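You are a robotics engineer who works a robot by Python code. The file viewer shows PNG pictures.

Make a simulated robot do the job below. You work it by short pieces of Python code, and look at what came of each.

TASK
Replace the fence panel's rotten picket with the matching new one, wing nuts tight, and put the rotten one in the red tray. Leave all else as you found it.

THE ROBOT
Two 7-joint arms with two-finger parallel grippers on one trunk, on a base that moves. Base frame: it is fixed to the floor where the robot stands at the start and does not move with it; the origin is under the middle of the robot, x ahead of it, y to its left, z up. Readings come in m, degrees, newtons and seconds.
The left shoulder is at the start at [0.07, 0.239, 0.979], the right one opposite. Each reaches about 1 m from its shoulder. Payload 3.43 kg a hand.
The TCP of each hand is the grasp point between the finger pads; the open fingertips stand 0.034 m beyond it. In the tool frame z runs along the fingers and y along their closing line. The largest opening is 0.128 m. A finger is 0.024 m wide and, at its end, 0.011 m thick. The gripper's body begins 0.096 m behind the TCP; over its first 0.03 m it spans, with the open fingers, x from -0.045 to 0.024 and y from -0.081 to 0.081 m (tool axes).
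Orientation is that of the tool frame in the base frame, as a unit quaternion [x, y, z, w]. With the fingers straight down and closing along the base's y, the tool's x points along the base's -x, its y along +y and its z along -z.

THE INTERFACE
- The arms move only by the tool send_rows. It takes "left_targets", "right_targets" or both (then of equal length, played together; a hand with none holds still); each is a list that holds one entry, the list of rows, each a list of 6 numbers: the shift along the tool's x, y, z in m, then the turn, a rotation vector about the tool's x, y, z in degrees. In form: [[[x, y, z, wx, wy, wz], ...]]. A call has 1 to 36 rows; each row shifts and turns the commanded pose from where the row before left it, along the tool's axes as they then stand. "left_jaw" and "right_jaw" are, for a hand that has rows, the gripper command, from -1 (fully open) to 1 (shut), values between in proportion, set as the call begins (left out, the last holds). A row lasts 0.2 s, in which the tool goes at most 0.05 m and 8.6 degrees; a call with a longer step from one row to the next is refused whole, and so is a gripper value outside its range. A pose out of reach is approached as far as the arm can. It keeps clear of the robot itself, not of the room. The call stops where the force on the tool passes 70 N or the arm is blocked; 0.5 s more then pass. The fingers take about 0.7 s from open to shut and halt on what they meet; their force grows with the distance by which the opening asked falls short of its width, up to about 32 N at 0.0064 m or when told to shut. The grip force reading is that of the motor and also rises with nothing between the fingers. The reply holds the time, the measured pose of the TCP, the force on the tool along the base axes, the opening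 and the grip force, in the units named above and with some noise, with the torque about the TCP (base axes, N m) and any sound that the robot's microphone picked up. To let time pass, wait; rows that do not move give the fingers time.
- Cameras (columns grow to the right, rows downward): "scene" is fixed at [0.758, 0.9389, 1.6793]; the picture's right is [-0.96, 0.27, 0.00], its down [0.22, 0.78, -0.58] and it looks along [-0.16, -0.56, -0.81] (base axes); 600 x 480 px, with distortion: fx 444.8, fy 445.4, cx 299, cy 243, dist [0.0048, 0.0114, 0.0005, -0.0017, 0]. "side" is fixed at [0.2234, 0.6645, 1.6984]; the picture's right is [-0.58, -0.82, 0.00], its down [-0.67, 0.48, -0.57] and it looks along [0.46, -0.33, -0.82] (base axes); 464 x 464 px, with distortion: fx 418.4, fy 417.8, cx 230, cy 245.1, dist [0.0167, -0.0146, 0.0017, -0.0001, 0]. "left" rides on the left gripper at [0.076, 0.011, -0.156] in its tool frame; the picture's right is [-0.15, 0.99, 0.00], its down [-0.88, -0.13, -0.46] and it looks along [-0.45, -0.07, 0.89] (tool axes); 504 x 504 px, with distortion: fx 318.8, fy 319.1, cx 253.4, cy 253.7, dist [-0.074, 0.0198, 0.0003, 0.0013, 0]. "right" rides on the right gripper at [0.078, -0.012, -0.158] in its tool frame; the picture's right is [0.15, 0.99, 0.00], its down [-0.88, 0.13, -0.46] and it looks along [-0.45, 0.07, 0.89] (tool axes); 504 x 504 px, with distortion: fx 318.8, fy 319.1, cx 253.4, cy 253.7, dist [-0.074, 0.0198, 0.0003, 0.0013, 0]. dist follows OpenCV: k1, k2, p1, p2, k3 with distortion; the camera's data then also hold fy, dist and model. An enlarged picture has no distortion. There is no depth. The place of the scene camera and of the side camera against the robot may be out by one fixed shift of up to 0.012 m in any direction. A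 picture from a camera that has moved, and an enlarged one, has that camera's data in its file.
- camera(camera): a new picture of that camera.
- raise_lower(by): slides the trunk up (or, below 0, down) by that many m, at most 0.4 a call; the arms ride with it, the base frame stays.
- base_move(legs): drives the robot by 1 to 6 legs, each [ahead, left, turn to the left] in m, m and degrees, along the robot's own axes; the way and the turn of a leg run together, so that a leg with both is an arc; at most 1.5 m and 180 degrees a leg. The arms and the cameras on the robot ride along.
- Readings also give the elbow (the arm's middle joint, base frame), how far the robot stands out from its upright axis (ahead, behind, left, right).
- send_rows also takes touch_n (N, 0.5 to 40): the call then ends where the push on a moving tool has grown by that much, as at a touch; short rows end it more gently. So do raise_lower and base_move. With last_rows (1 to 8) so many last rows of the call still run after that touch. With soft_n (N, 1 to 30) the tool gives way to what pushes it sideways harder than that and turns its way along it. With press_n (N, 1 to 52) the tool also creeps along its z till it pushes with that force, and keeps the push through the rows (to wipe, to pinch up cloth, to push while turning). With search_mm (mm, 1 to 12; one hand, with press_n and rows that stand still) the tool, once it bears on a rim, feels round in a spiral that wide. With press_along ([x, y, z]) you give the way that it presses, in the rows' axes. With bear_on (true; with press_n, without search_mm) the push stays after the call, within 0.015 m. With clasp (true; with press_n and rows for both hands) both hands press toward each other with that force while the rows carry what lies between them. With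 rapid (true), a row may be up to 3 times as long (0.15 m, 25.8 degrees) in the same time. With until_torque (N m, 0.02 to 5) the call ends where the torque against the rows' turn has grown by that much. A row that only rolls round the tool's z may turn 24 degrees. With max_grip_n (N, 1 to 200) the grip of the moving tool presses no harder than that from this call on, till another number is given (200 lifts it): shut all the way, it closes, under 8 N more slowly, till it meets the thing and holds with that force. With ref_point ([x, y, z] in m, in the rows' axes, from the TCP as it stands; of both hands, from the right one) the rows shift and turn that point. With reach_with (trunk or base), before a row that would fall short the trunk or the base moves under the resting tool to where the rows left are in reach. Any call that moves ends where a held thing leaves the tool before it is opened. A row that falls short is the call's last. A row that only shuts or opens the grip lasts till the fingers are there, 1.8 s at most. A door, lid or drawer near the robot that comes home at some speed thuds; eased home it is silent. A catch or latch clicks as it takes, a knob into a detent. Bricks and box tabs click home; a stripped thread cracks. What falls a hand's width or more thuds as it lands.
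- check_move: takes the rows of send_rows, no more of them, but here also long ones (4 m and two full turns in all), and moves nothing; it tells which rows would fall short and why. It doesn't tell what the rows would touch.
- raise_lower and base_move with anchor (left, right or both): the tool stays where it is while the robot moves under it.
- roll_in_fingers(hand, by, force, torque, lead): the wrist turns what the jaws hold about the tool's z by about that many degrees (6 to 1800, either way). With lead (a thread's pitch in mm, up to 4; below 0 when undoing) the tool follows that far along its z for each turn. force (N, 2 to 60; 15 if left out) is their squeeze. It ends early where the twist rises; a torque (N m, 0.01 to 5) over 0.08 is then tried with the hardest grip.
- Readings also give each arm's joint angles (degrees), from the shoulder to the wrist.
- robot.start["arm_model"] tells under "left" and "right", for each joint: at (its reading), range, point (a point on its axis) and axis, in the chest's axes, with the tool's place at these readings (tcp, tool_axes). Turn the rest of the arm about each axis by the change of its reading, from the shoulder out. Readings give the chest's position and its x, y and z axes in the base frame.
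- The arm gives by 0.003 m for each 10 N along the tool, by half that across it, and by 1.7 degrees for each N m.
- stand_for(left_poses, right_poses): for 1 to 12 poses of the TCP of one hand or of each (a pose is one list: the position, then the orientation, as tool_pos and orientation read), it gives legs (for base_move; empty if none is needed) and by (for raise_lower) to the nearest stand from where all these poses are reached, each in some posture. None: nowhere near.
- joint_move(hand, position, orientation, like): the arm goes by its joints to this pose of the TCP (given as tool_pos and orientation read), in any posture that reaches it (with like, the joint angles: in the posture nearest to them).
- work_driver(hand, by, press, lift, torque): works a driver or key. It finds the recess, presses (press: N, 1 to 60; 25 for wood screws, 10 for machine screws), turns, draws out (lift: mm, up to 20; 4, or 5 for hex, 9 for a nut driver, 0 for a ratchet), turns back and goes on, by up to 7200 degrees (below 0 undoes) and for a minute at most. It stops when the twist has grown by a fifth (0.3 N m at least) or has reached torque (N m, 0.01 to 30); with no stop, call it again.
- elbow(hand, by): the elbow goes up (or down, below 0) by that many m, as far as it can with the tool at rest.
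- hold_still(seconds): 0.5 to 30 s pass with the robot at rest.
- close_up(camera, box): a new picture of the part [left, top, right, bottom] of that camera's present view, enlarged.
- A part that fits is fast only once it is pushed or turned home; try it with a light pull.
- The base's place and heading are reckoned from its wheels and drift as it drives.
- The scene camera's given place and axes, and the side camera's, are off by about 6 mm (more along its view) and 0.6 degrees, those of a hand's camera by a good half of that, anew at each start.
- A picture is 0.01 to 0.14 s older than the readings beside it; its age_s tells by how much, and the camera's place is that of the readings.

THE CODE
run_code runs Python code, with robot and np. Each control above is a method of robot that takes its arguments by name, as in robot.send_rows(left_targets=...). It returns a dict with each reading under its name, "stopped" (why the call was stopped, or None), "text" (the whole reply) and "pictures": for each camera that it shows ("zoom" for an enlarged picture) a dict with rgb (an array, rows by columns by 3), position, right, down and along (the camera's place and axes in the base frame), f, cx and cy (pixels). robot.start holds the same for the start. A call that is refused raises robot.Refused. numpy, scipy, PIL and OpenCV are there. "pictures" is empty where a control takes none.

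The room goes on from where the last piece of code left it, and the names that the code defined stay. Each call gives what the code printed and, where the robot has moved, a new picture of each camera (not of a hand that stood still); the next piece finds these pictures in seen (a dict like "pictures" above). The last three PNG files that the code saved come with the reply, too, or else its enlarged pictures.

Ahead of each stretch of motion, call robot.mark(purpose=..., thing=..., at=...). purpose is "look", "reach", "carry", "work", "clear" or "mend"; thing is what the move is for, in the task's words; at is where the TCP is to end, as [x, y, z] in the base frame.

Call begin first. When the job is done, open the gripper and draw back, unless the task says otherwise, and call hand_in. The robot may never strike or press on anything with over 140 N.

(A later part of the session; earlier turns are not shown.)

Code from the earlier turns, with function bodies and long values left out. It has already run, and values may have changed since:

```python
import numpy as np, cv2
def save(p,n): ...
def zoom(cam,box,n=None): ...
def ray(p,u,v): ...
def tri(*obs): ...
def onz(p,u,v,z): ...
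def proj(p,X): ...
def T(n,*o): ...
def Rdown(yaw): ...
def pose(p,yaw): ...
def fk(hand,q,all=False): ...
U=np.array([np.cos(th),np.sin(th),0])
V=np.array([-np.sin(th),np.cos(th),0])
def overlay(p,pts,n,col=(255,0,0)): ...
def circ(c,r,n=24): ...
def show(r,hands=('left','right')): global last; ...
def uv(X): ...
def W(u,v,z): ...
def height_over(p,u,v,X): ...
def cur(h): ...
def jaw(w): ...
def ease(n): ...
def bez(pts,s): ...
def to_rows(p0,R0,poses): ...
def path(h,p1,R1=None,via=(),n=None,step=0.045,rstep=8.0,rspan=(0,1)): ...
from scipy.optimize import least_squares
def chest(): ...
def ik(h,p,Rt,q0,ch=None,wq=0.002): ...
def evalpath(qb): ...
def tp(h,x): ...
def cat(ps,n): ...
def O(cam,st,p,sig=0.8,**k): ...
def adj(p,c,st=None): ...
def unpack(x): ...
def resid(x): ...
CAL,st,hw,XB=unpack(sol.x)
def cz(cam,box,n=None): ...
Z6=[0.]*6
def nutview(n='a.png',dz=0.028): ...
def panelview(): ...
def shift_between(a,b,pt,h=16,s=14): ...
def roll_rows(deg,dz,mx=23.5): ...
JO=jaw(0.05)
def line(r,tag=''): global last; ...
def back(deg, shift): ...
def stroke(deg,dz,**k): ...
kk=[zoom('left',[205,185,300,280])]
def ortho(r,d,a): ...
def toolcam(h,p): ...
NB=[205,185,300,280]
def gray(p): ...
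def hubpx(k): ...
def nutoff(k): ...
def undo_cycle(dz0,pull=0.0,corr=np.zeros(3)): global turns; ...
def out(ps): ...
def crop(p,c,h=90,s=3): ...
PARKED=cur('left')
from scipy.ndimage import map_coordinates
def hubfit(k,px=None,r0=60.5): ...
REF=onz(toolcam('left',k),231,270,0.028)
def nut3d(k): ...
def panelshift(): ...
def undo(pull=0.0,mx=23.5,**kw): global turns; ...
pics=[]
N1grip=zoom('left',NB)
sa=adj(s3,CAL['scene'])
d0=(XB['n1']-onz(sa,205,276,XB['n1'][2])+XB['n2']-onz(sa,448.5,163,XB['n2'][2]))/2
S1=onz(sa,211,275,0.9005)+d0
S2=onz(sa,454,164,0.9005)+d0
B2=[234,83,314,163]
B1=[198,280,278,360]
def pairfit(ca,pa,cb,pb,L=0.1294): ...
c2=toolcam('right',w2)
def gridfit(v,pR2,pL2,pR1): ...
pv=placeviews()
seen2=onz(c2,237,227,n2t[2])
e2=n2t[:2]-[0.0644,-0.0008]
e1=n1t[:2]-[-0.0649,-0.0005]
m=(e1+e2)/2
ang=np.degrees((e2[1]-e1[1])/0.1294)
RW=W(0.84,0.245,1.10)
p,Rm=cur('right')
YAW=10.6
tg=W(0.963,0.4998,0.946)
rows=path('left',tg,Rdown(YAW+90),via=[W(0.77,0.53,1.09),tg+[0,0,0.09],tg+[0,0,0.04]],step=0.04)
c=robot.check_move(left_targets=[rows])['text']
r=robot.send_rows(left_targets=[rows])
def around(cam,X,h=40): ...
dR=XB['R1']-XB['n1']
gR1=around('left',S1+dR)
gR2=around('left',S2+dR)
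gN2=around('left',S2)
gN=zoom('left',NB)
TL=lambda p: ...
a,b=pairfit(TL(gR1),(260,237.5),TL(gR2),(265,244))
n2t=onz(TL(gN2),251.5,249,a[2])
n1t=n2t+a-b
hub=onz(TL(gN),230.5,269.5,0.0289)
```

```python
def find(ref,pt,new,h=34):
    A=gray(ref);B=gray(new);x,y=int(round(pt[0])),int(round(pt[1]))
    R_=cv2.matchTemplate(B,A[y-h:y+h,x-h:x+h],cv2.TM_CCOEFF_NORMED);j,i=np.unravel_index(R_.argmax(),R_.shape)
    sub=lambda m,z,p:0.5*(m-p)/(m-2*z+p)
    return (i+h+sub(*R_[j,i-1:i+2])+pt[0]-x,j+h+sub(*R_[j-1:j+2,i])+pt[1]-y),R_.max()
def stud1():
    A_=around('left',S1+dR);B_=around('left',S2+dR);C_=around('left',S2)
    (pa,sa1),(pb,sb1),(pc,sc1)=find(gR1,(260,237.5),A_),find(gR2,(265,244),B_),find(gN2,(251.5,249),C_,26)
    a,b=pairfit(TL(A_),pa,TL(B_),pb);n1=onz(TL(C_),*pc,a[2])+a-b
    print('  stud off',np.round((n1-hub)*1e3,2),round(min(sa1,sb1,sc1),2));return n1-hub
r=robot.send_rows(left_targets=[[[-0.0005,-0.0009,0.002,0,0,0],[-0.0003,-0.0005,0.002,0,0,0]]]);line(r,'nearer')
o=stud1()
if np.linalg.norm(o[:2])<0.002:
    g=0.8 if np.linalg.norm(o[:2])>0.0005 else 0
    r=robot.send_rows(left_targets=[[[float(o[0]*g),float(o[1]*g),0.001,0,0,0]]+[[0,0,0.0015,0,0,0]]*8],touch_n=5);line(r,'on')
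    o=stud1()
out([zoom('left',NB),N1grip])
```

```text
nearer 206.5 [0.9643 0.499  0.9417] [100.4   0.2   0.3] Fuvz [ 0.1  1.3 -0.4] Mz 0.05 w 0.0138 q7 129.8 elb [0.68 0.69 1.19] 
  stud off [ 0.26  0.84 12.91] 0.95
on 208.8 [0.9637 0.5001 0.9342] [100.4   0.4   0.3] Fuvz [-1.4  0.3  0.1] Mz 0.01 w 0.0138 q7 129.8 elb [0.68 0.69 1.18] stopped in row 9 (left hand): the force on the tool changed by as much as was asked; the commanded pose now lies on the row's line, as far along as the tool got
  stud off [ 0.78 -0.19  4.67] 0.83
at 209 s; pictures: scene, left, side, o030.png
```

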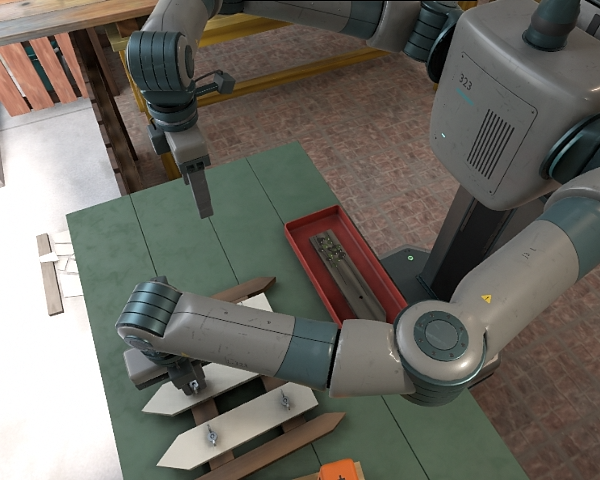

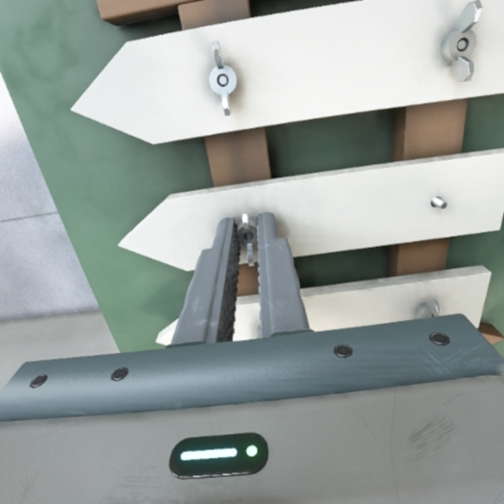

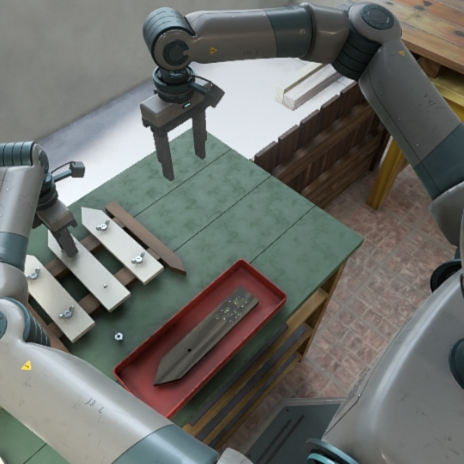

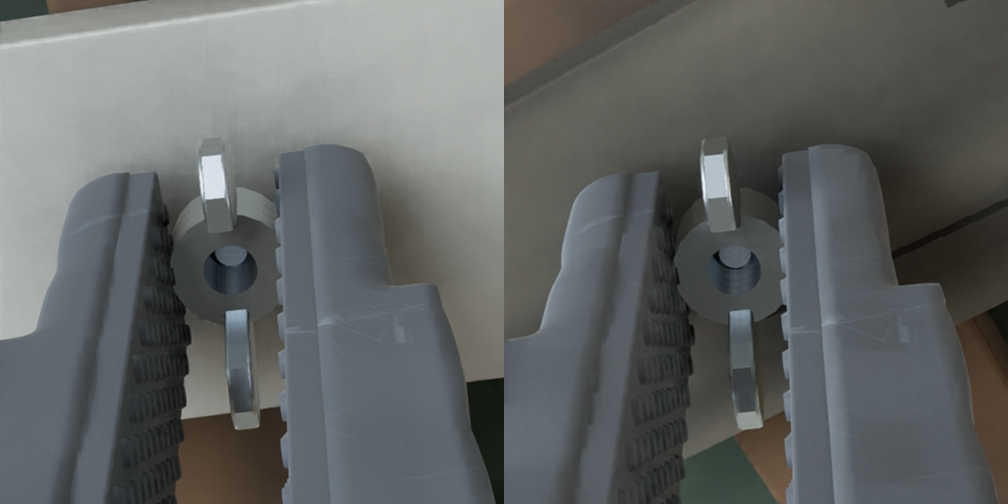

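```python
def hubpx(k):
    g=cv2.GaussianBlur(gray(k),(0,0),1.2);gx=cv2.Sobel(g,cv2.CV_32F,1,0);gy=cv2.Sobel(g,cv2.CV_32F,0,1)
    m=np.hypot(gx,gy)+12;gx/=m;gy/=m
    kxx=np.zeros((141,141),np.float32);kyy=kxx.copy();kxy=kxx.copy()
    for rad,wt in ((60.5,1),(26,1)):
        for a in np.linspace(0,2*np.pi,180,endpoint=False):
            i,j=int(round(70+rad*np.cos(a))),int(round(70+0.92*rad*np.sin(a)))
            kxx[j,i]+=wt*np.cos(a)**2;kyy[j,i]+=wt*np.sin(a)**2;kxy[j,i]+=2*wt*np.sin(a)*np.cos(a)
    s=cv2.filter2D(gx*gx,-1,kxx)+cv2.filter2D(gy*gy,-1,kyy)+cv2.filter2D(gx*gy,-1,kxy);s=s[180:360,150:320];j,i=np.unravel_index(s.argmax(),s.shape)
    return np.array([i+150,j+180]),float(s.max())
print([hubpx(p_) for p_ in (kk[0],pics[-1])])
robot.mark(purpose='work',thing='far wing nut',at=[float(x) for x in cur('left')[0]-[0,0,0.005]])
turns=0;pics=[]
r=robot.send_rows(left_targets=[roll_rows(180,0.0017,14)],until_torque=0.18);turns+=0.5;line(r,'do %.1f'%turns)
k0=zoom('left',NB)
if r['stopped'] is None:
    r=back(-180,[0,0,0.001]);line(r,' back');k=zoom('left',NB);print(hubpx(k),nut3d(k));stud1();pics.append(k)
    out([k0,k])
```

```text
[(array([224, 274]), 296.66094970703125), (array([233, 267]), 288.7455139160156)]
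do 0.5 212.2 [0.9626 0.4997 0.9329] [-79.4  -0.1   0.1] Fuvz [ 0.9 -1.1  3.6] Mz 0.04 w 0.0138 q7 -49.9 elb [0.68 0.69 1.18] 
 back 215.8 [0.9633 0.5005 0.9321] [100.9  -0.2   0. ] Fuvz [-1.2  0.  -0.6] Mz -0.03 w 0.0497 q7 130.4 elb [0.68 0.69 1.16] 
(array([228, 269]), 207.80224609375) (array([ 0.0077,  0.0005, -0.0163]), False)
  stud off [ 0.89 -0.1   3.03] 0.72
at 216 s; pictures: scene, left, side, o031.png
```

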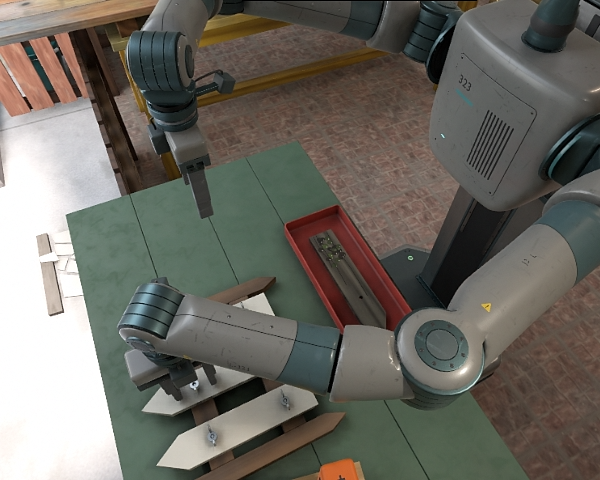

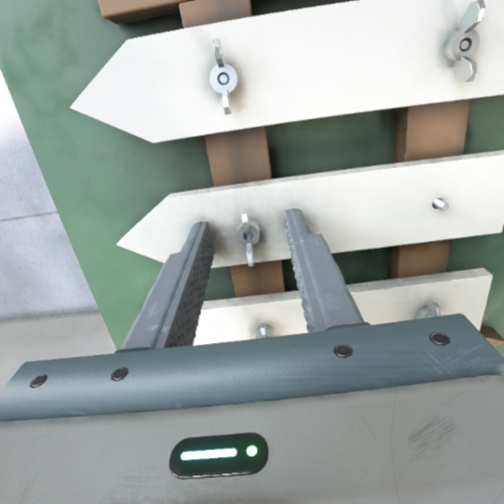

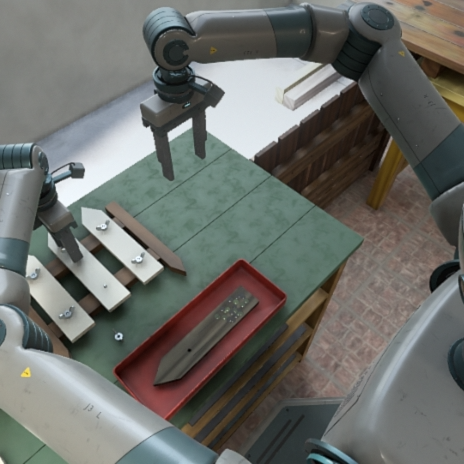

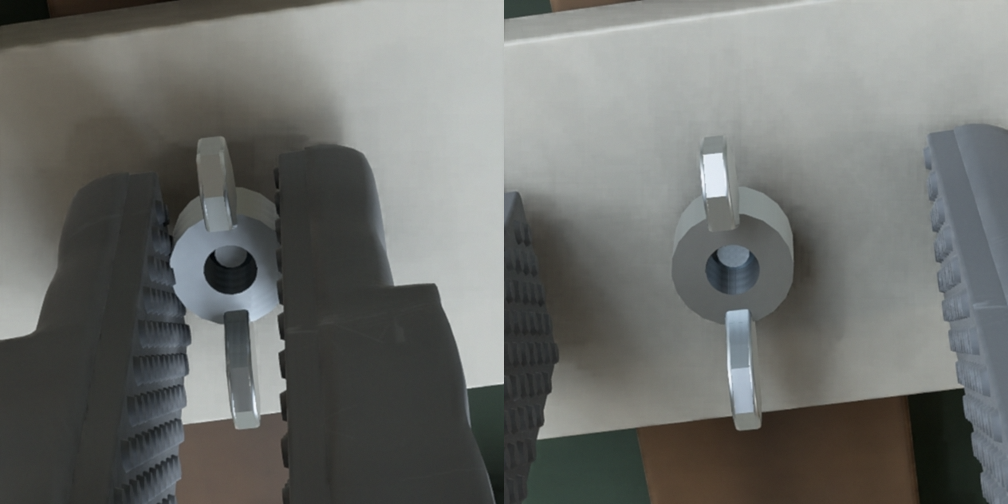

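```python
def hubfit(k,px=None,r0=60.5):
    if px is None: px,_=hubpx(k)
    g=cv2.GaussianBlur(gray(k),(0,0),0.8);c=toolcam('left',k);pts=[]
    for a in np.radians(np.arange(0,360,3)):
        if abs(np.cos(a+np.radians(8)))<0.42: continue
        rs=np.arange(r0-5,r0+5,0.25);xs=px[0]+rs*np.cos(a);ys=px[1]+0.92*rs*np.sin(a)
        d=np.abs(np.gradient(map_coordinates(g,[ys,xs],order=3)));i=d.argmax()
        if d[i]<0.6 or i<6 or i>len(rs)-7: continue
        w_=np.clip(d[i-6:i+7]-0.3*d[i],0,None);rr=(w_@rs[i-6:i+7])/w_.sum()
        pts.append(onz(c,px[0]+rr*np.cos(a),px[1]+0.92*rr*np.sin(a),0.028)[:2])
    pts=np.array(pts)*1e3
    s=least_squares(lambda x:np.linalg.norm(pts-x[:2],axis=1)-x[2],np.r_[onz(c,*px,0.028)[:2]*1e3,7.5],loss='cauchy',f_scale=0.05)
    return s.x,len(pts)
for p_ in (kk[0],k,gN,N1grip,k0): print(hubfit(p_),nut3d(p_))
```

```text
(array([ 1.1019, -1.0451,  7.5024]), 88) (array([-0.0005, -0.001 , -0.0001]), True)
(array([ 1.744 , -0.4063,  7.4835]), 85) (array([-0.0001, -0.0004,  0.0004]), True)
(array([ 1.6836, -0.2269,  7.4254]), 64) (array([-0.0008, -0.0003,  0.0019]), True)
(array([ 1.667 , -0.219 ,  7.4541]), 67) (array([-0.0005, -0.0002,  0.0012]), True)
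(array([ 1.7037, -0.2149,  7.4521]), 58) (array([-0.0005, -0.0002,  0.0012]), True)
at 216 s; pictures: none, as the robot has not moved
```

```python
def doup(mx=23.5):
    global turns
    k=zoom('left',NB);off,ok=nut3d(k);off=off+[0.0003,0,0];pics.append(k);print('   nut',np.round(off*1e3,1),ok)
    if not ok or np.abs(off).max()>0.004: return None
    if np.linalg.norm(off[:2])>0.0012:
        robot.send_rows(left_targets=[[[float(x*0.8) for x in off]+[0,0,0]]],left_jaw=jaw(0.024));off=off*0
    r=robot.send_rows(left_targets=[[Z6]+roll_rows(180,0.0011,mx)],left_jaw=1.0,until_torque=0.18);turns+=0.5
    F=line(r,'do %.1f'%turns)
    if r['stopped']: return None
    return F,0.5*Rdown(YAW+90).apply(off)+[0,0,0.0006]
def rundown(nmax=12):
    for i in range(nmax):
        o=doup(23.5 if turns<4 else 15)
        if o is None: break
        r=back(-180,o[1]);line(r,' back')
        if r['stopped']: break
rundown()
out([pics[-1],zoom('left',NB)]);print(panelshift())
```

```text
nut [ 0.2 -0.4  0.4] True
do 1.0 218.6 [0.9634 0.4985 0.9323] [-79.5  -0.1   0.1] Fuvz [-0.8 -2.2 -0.1] Mz 0.04 w 0.0135 q7 -50.0 elb [0.68 0.69 1.18] 
 back 221.3 [0.9631 0.5004 0.9304] [100.6   0.3  -0. ] Fuvz [ 0.8 -0.7  0. ] Mz -0.01 w 0.0499 q7 129.8 elb [0.68 0.69 1.17] 
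   nut [-1.  -0.1 -0. ] True
do 1.5 224.5 [0.9633 0.5001 0.9303] [-79.4   0.1   0.2] Fuvz [-2.2 -0.2  0. ] Mz 0.08 w 0.0141 q7 -50.1 elb [0.68 0.69 1.18] 
 back 227.2 [0.9637 0.4987 0.9318] [100.6   0.2   0.1] Fuvz [ 0.4 -0.7  0.2] Mz -0.01 w 0.0496 q7 129.9 elb [0.68 0.69 1.17] 
   nut [-1.9  0.1  0.5] True
do 2.0 230.7 [0.9639 0.5012 0.9291] [-79.4   0.   -0. ] Fuvz [-0.8 -1.8 -0.6] Mz 0.07 w 0.0138 q7 -49.9 elb [0.68 0.69 1.17] 
 back 233.5 [0.9638 0.502  0.9305] [100.7   0.3  -0. ] Fuvz [ 0.3 -0.4 -0.5] Mz 0.03 w 0.0496 q7 129.6 elb [0.68 0.69 1.17] 
   nut [-0.5 -0.   1. ] True
do 2.5 236.5 [0.9639 0.5022 0.9303] [-79.3  -0.1   0.2] Fuvz [-1.2  3.1  1. ] Mz 0.04 w 0.0139 q7 -49.6 elb [0.68 0.69 1.18] 
 back 239.3 [0.9629 0.5012 0.9306] [100.5   0.4   0.2] Fuvz [-0.4  0.4 -0.4] Mz 0.02 w 0.0497 q7 129.8 elb [0.68 0.69 1.17] 
   nut [-1.4 -0.4  1.3] True
do 3.0 242.7 [0.9633 0.5014 0.9289] [-79.4   0.1  -0.2] Fuvz [-1.2 -3.3  5.1] Mz 0.05 w 0.0139 q7 -50.5 elb [0.68 0.69 1.17] 
 back 246.3 [0.9646 0.5031 0.929 ] [100.7   0.1   0.1] Fuvz [-0.8  0.7 -0.5] Mz -0.01 w 0.0499 q7 129.8 elb [0.68 0.69 1.16] 
   nut [ 0.2  0.4 -0.3] True
do 3.5 249.3 [0.9638 0.5032 0.9279] [-79.8   0.1  -0.1] Fuvz [-2.5 -1.6  0.9] Mz 0.03 w 0.0139 q7 -50.8 elb [0.68 0.69 1.17] 
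 back 252.2 [0.9652 0.5035 0.9286] [100.9   0.2  -0. ] Fuvz [-0.  -0.2 -0.7] Mz 0.0 w 0.0495 q7 129.7 elb [0.68 0.69 1.17] 
   nut [-1.3  1.   0.5] True
do 4.0 255.7 [0.962  0.5032 0.9283] [-79.4   0.1  -0.2] Fuvz [-1.8 -3.7  2.7] Mz 0.05 w 0.0139 q7 -50.3 elb [0.68 0.69 1.17] 
 back 259.3 [0.9634 0.5022 0.9264] [100.3   0.2   0.3] Fuvz [-0.7  0.1  0.5] Mz 0.01 w 0.0496 q7 129.6 elb [0.68 0.69 1.16] 
   nut [-0.6  0.6  0.3] True
do 4.5 263.1 [0.9635 0.5035 0.9282] [-79.8   0.1  -0.1] Fuvz [ 1.2 -2.8  2.7] Mz 0.03 w 0.0139 q7 -50.5 elb [0.68 0.69 1.17] 
 back 265.9 [0.9634 0.5032 0.9286] [100.7  -0.1   0.2] Fuvz [ 0.2 -1.3  2.1] Mz -0.06 w 0.0497 q7 130.0 elb [0.68 0.69 1.16] 
   nut [-1.7 -0.2  0.6] True
do 5.0 269.7 [0.9648 0.5032 0.9286] [ 6.  -0.  -0.1] Fuvz [-0.7 -1.1  0.3] Mz -0.06 w 0.0139 q7 35.0 elb [0.68 0.69 1.17] stopped in row 9 (left hand): the torque grew by the amount asked; the commanded pose is now the measured one
(array([10.84, -1.29,  0.88]), array([10.  ,  1.58,  0.56]))
at 270 s; pictures: scene, left, side, o032.png
```

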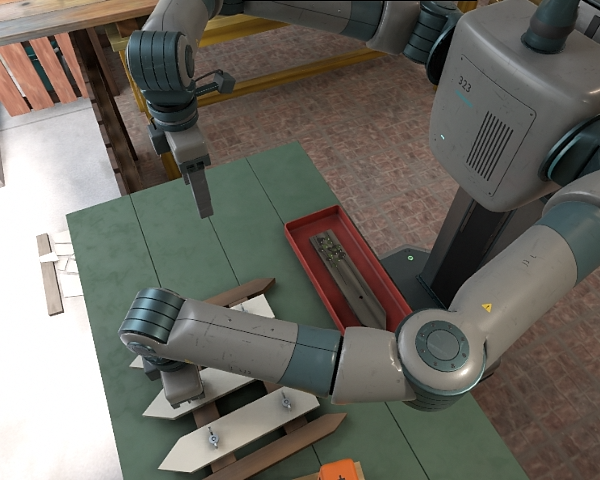

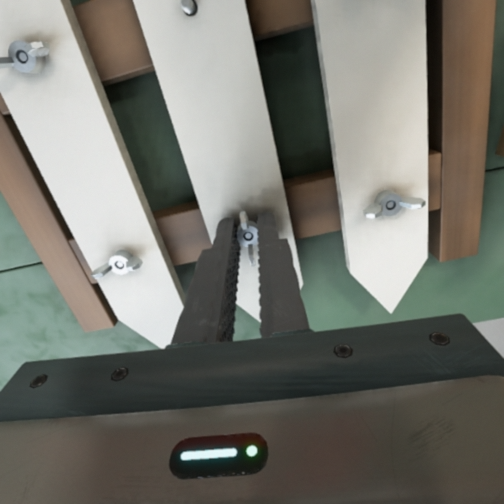

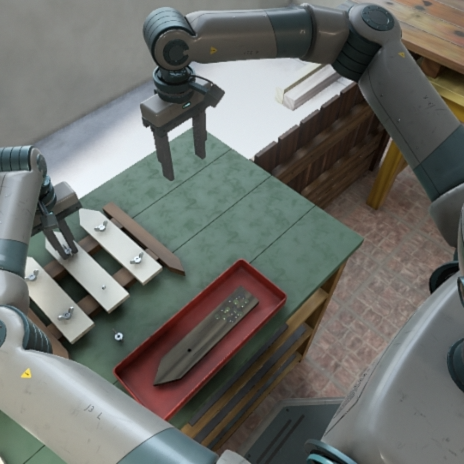

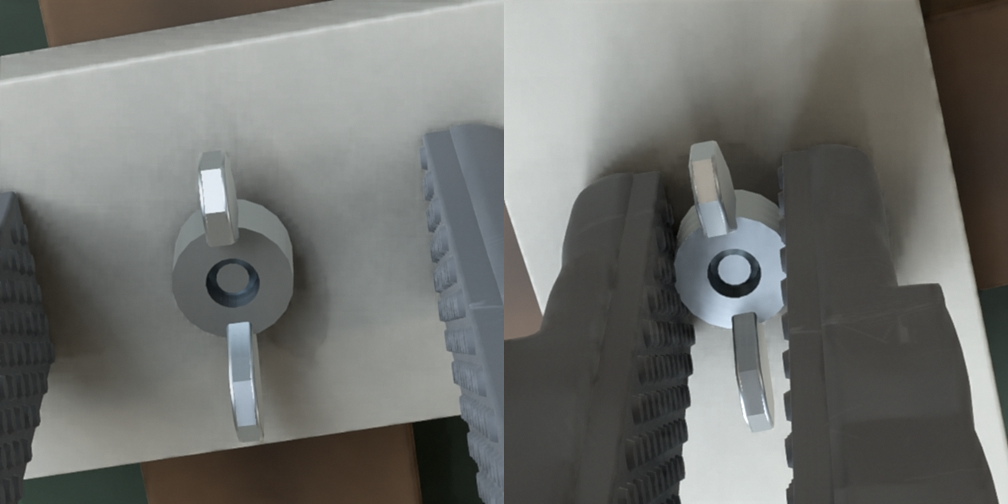

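```python
pv0=zoom('side',[15,200,195,380])
r=robot.send_rows(left_targets=[[[0,0,0.0001,0,0,2.5]]*7],until_torque=0.55);line(r,'tighten');print(r['left_moment'])
pv1=zoom('side',[15,200,195,380])
out([zoom('left',NB),pv1]);print(panelshift())
```

```text
tighten 271.4 [0.9647 0.5031 0.9285] [-11.3   0.   -0.2] Fuvz [-1.8 -0.6  3.2] Mz 0.07 w 0.0139 q7 17.6 elb [0.68 0.69 1.16] 
[0.0, 0.05, 0.07]
(array([10.85, -1.28,  0.89]), array([10.  ,  1.75,  0.56]))
at 271 s; pictures: scene, left, side, o033.png
```

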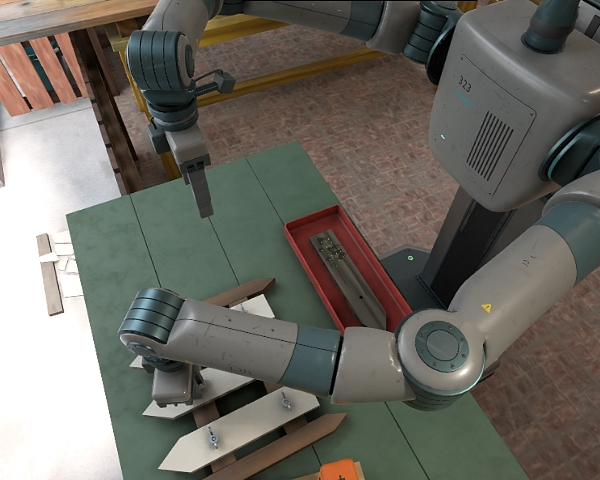

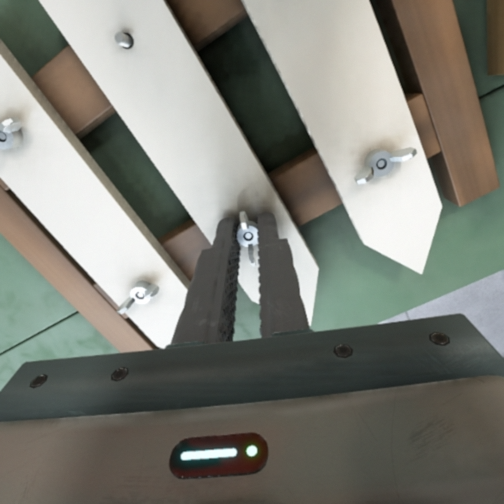

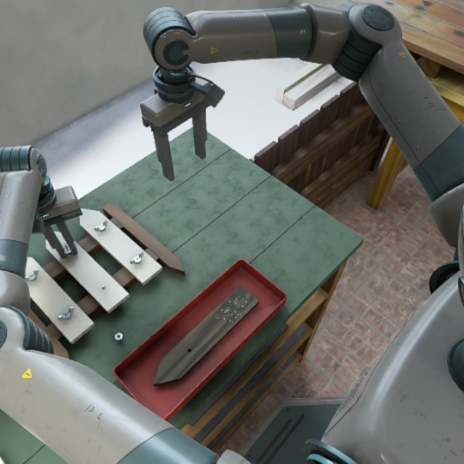

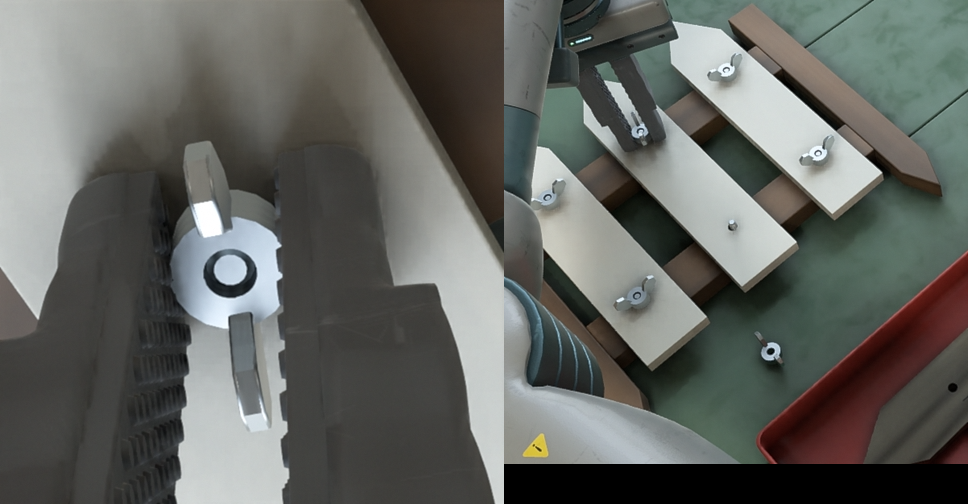

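```python
r=robot.send_rows(left_targets=[[[0,0,0.00004,0,0,5.]]*30],until_torque=0.3);line(r,'tighten');print(r['left_moment'])
pv1=zoom('side',[15,200,195,380])
out([zoom('left',NB),pv1]);print(panelshift())
```

```text
tighten 276.8 [0.9651 0.5041 0.9285] [-125.4    0.1   -0.3] Fuvz [ 1.  -1.4  0.3] Mz -0.03 w 0.013 q7 -96.5 elb [0.68 0.69 1.17] stopped in row 24 (left hand): the torque grew by the amount asked; the commanded pose is now the measured one
[-0.03, -0.06, -0.03]
(array([10.51, -0.35,  0.82]), array([10.  , -0.01,  0.67]))
at 277 s; pictures: scene, left, side, o034.png
```

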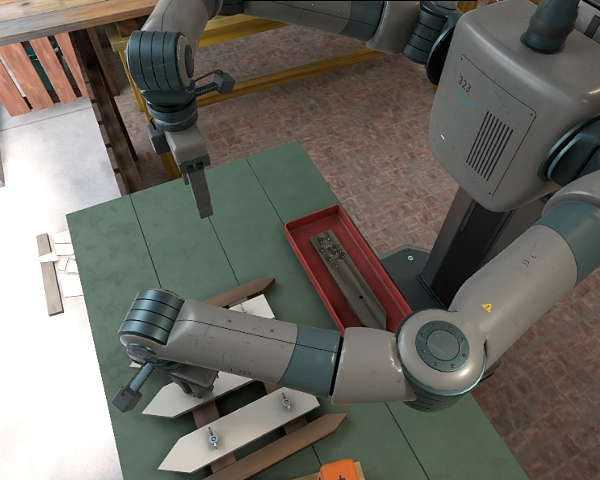

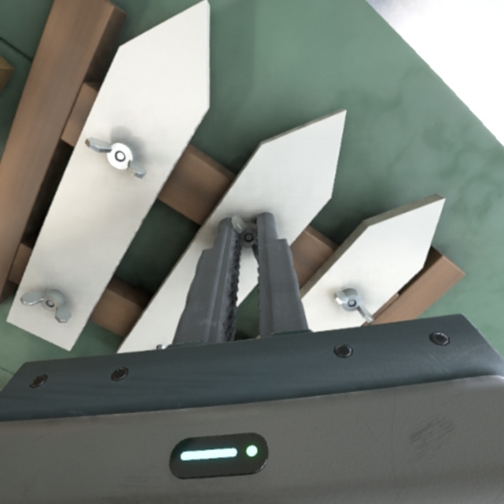

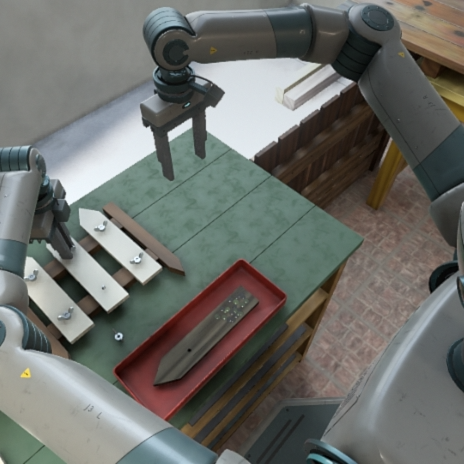

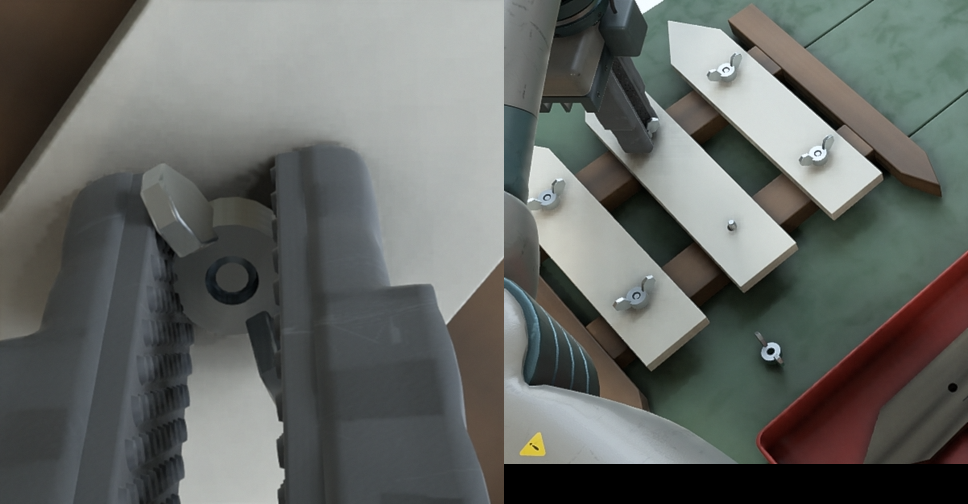

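```python
r=robot.send_rows(left_targets=[[[0,0,0.001,0,0,1.5]]*2+[[0,0,0,0,0,1.5]]*10],until_torque=0.55);line(r,'tighten');print(r['left_moment'])
pv2=zoom('side',[15,200,195,380])
out([zoom('left',NB),pv2]);print([shift_between(pv1,pv2,x) for x in ((133,295),(316,152),(222,68))])
```

```text
tighten 277.9 [0.965  0.504  0.9286] [-127.1    0.1   -0.4] Fuvz [-2.1 -0.7  1.2] Mz 0.01 w 0.013 q7 -98.4 elb [0.68 0.69 1.16] stopped in row 4 (left hand): the torque grew by the amount asked; the commanded pose is now the measured one
[0.03, -0.04, 0.01]
[array([-0.02,  0.04,  1.  ]), array([-0.02,  0.02,  1.  ]), array([-0.03,  0.01,  1.  ])]
at 278 s; pictures: scene, side, o035.png
```

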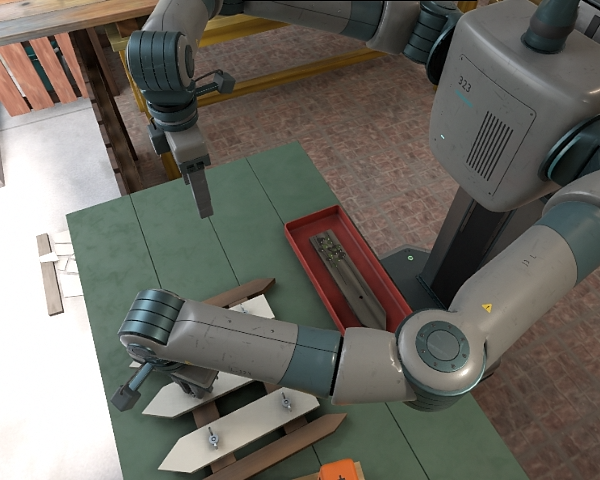

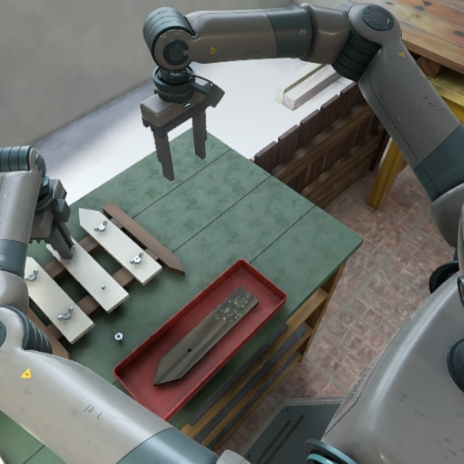

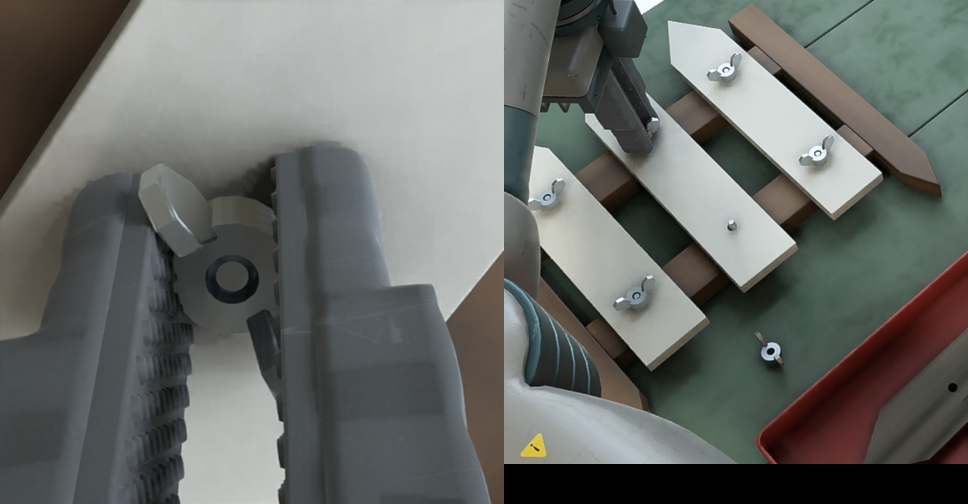

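```python
tg=np.r_[PARKED[0][:2],0.8955]
robot.mark(purpose='reach',thing='near wing nut',at=[float(x) for x in tg])
p,Rm=cur('left')
rows=path('left',tg,Rdown(11.3),via=[p+[0,0,0.06],p+[0,0,0.09],tg+[0,0,0.11],tg+[0,0,0.07]],rspan=(0.0,0.97),rstep=8.55,step=0.04)
c=robot.check_move(left_targets=[rows])['text'];print(len(rows),c);assert 'every' in c
r=robot.send_rows(left_targets=[[Z6]+rows],left_jaw=JO);line(r,'at nut')
k=zoom('left',NB);print(hubpx(k),nut3d(k))
out([k,zoom('side',[56,238,82,264]),zoom('side',[89,213,115,239])]);out([zoom('right',[354,120,504,330])])
```

```text
23 every row is in reach
at nut 284.1 [0.7351 0.5452 0.8936] [11.1  0.  -0. ] Fuvz [ 0.3  0.5 -0.9] Mz 0.0 w 0.05 q7 73.2 elb [0.59 0.85 1.15] 
(array([227, 285]), 308.02081298828125) (array([-0.0023, -0.0009,  0.0006]), True)
at 284 s; pictures: scene, left, side, o036.png, o037.png
```

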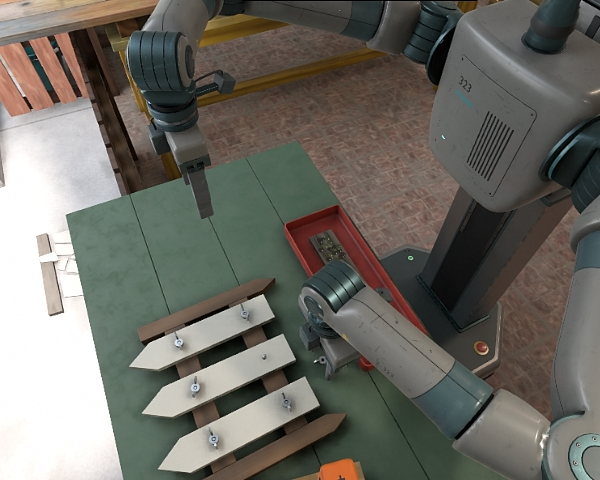

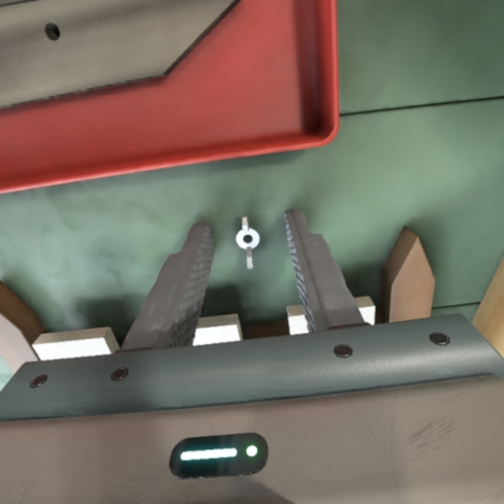

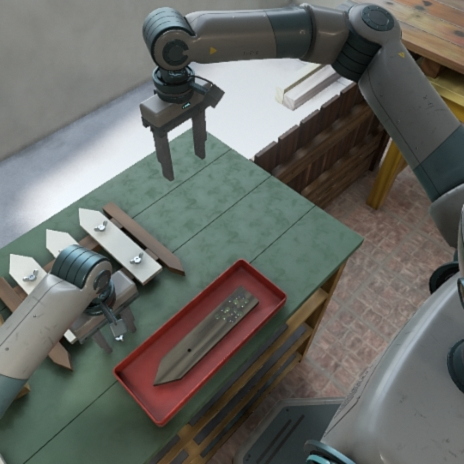

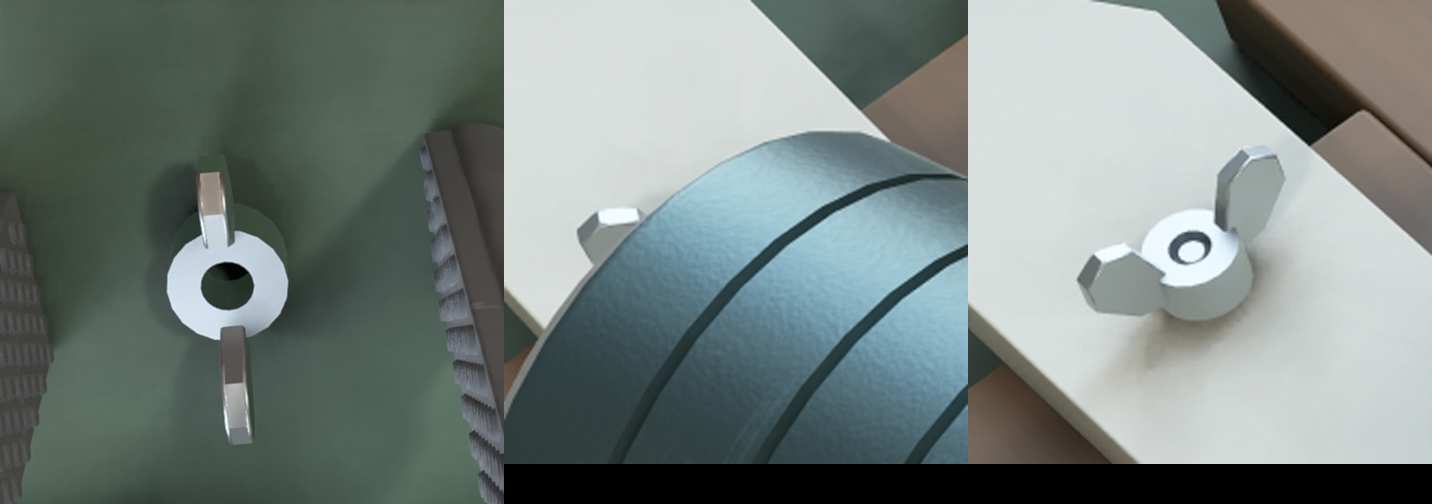

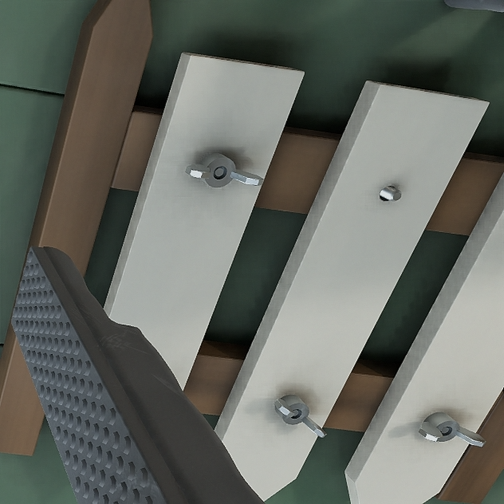

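```python
r=robot.send_rows(left_targets=[[[-0.0019,-0.0008,0,0,0,0]]],left_jaw=jaw(0.024));line(r,'centre')
k=zoom('left',NB);print(nut3d(k))
r=robot.send_rows(left_targets=[[Z6]],left_jaw=1.0);line(r,'grip')
kg=zoom('left',NB);print(hubpx(kg),nut3d(kg))
s5=zoom('scene',[135,310,305,440]);out([kg,s5])
out([zoom('scene',[181,375,211,399]),zoom('scene',[164,330,194,354])])
```

```text
centre 284.7 [0.7355 0.5437 0.8954] [11.6  0.1 -0. ] Fuvz [-0.6 -0.8  0.7] Mz -0.02 w 0.0241 q7 73.3 elb [0.6  0.85 1.14] 
(array([ 0.0008, -0.0002,  0.0005]), True)
grip 285.3 [0.7352 0.5435 0.8955] [11.   0.1 -0.1] Fuvz [-0.   0.4 -0.2] Mz 0.01 w 0.0136 q7 72.9 elb [0.6  0.85 1.14] 
(array([229, 263]), 256.27081298828125) (array([ 0.0005, -0.0002,  0.0009]), True)
at 285 s; pictures: scene, left, side, o038.png, o039.png
```

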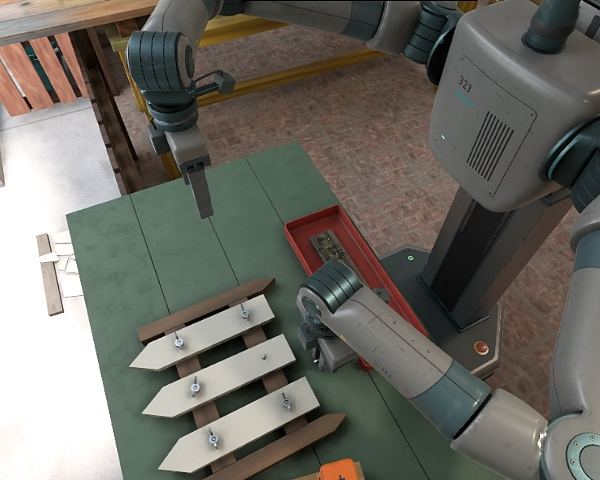

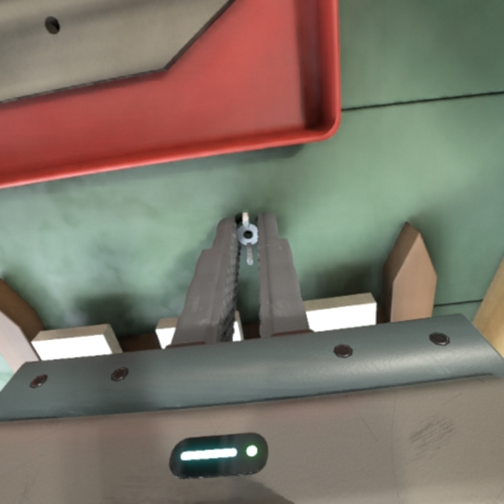

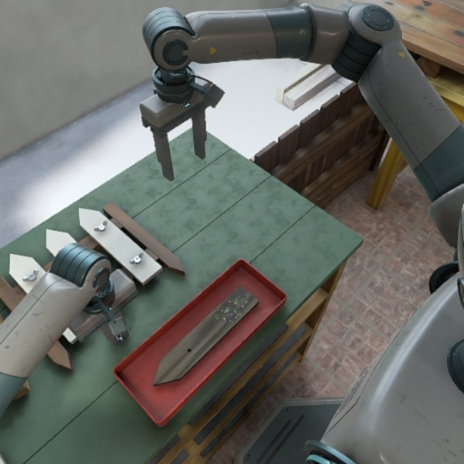

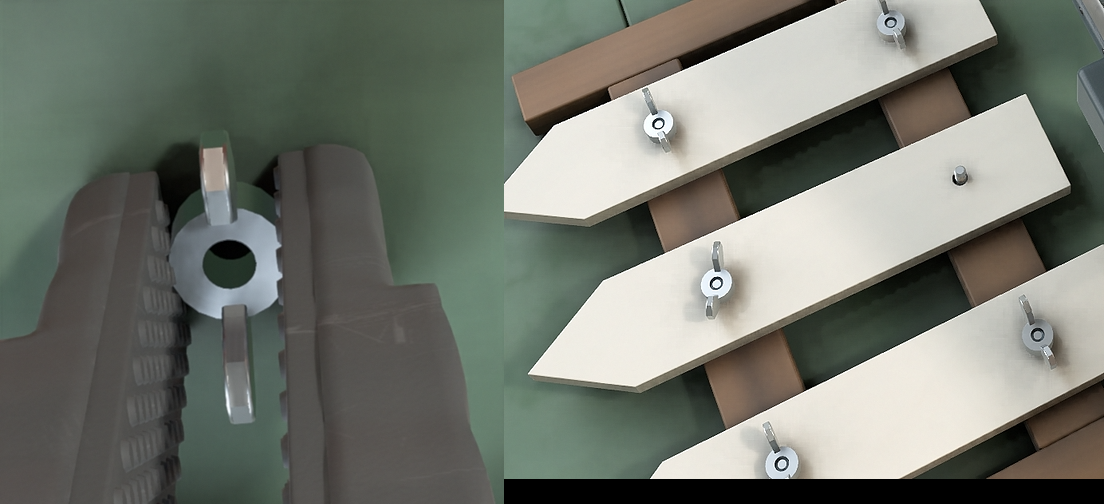

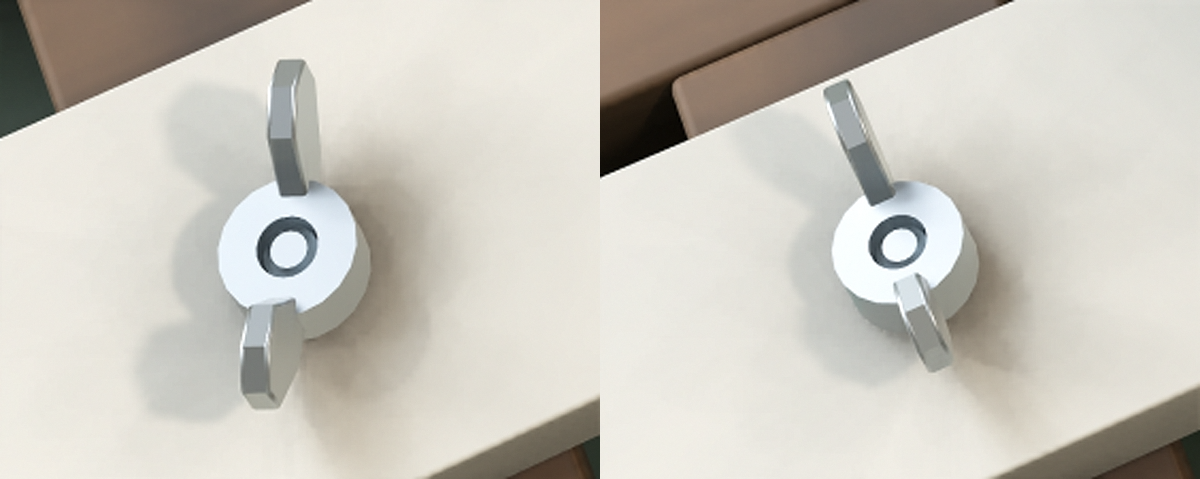

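```python
S2=onz(sa,456.5,170,0.9005)+d0;S1=onz(sa,212.5,283.5,0.9005)+d0;print(uv(S2),uv(S1))
YAW2=11.2
tg=np.r_[S2[:2],0.945]+0.0006*U
robot.mark(purpose='carry',thing='near wing nut',at=[float(x) for x in tg-[0,0,0.011]])
p,Rm=cur('left')
rows=path('left',tg,Rdown(YAW2),via=[p+[0,0,0.05],p+[0,0,0.08],tg+[0,0,0.035]],step=0.025)
c=robot.check_move(left_targets=[rows])['text'];print(len(rows),c);assert 'every' in c
r=robot.send_rows(left_targets=[rows]);line(r,'over n2')
jR=around('left',S2+dR);jL=around('left',S2-dR);jN=zoom('left',NB)
out([jR,jL]);out([jN,around('side',S2,18)])
```

```text
[0.8333 0.5021 0.9005] [0.963  0.5042 0.9005]
9 every row is in reach
over n2 287.6 [0.8354 0.5034 0.9452] [11.7  0.   0.3] Fuvz [ 1.  -0.7  0. ] Mz 0.02 w 0.0136 q7 63.6 elb [0.65 0.78 1.17]
at 288 s; pictures: scene, left, side, o040.png, o041.png
```

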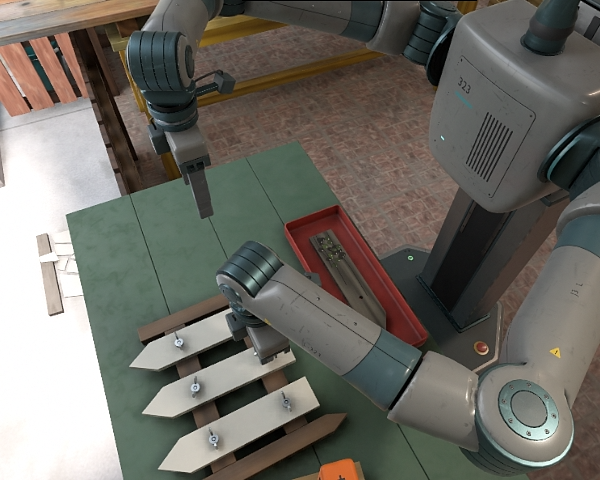

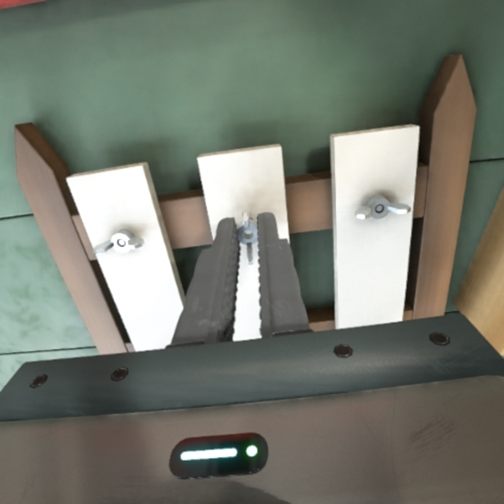

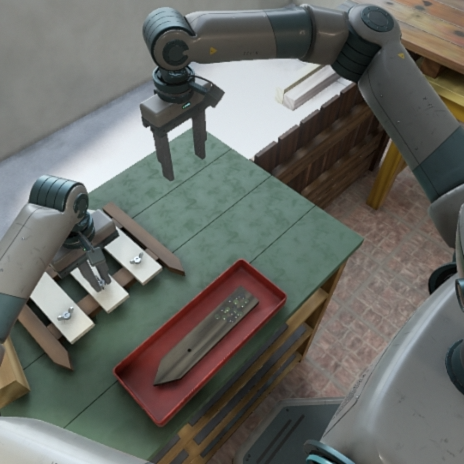

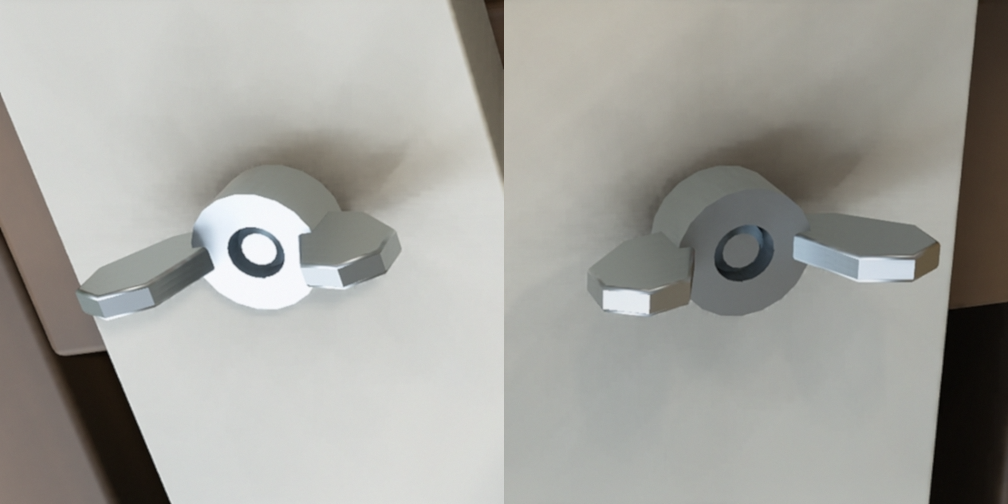

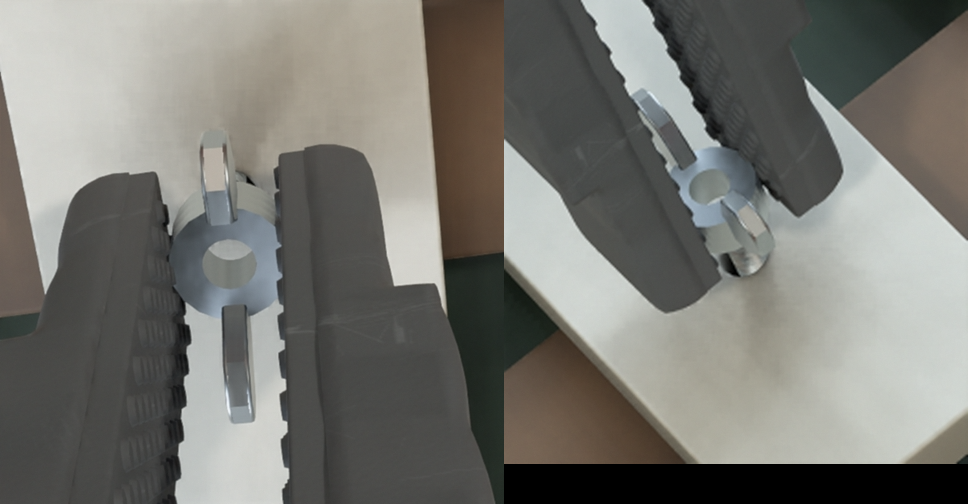

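```python
hub=onz(TL(jN),229.5,263.5,0.0289)
def stud2():
    A_=around('left',S2+dR);B_=around('left',S2-dR)
    (pa,sa1),(pb,sb1)=find(jR,(259.5,249),A_),find(jL,(238,251.5),B_)
    a,b=pairfit(TL(A_),pa,TL(B_),pb,0.183);o=(a+b)/2-hub-[0.0004,0,0]
    print('  stud off',np.round(o*1e3,2),round(min(sa1,sb1),2));return o
o=stud2()
if np.linalg.norm(o[:2])>0.0008:
    d=[float(o[0]*0.7),float(o[1]*0.7),float(o[2]-0.0125)]
    r=robot.send_rows(left_targets=[[[d[0]/2,d[1]/2,d[2]/2,0,0,0]]*2]);line(r,'nearer');o=stud2()
if np.linalg.norm(o[:2])<0.002:
    g=0.7 if np.linalg.norm(o[:2])>0.0005 else 0
    n=int((o[2]-0.005+0.005)/0.0015)+1
    r=robot.send_rows(left_targets=[[[float(o[0]*g),float(o[1]*g),0.001,0,0,0]]+[[0,0,0.0015,0,0,0]]*n],touch_n=5);line(r,'on')
    o=stud2()
out([zoom('left',NB),N1grip])
```

```text
stud off [-0.16 -1.11 15.39] 1.0
nearer 288.2 [0.8356 0.5031 0.9426] [11.7  0.   0.3] Fuvz [ 0.6 -0.3  0.5] Mz 0.02 w 0.0136 q7 63.6 elb [0.64 0.78 1.17] 
  stud off [ 0.4  -0.68 13.53] 0.98
on 290.5 [0.8351 0.5029 0.9335] [11.7  0.   0.2] Fuvz [-2.9 -0.9  0.3] Mz 0.02 w 0.0136 q7 63.5 elb [0.64 0.78 1.16] stopped in row 9 (left hand): the force on the tool changed by as much as was asked; the commanded pose now lies on the row's line, as far along as the tool got
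  stud off [-0.05 -0.06  4.59] 0.93
at 290 s; pictures: scene, left, side, o042.png
```

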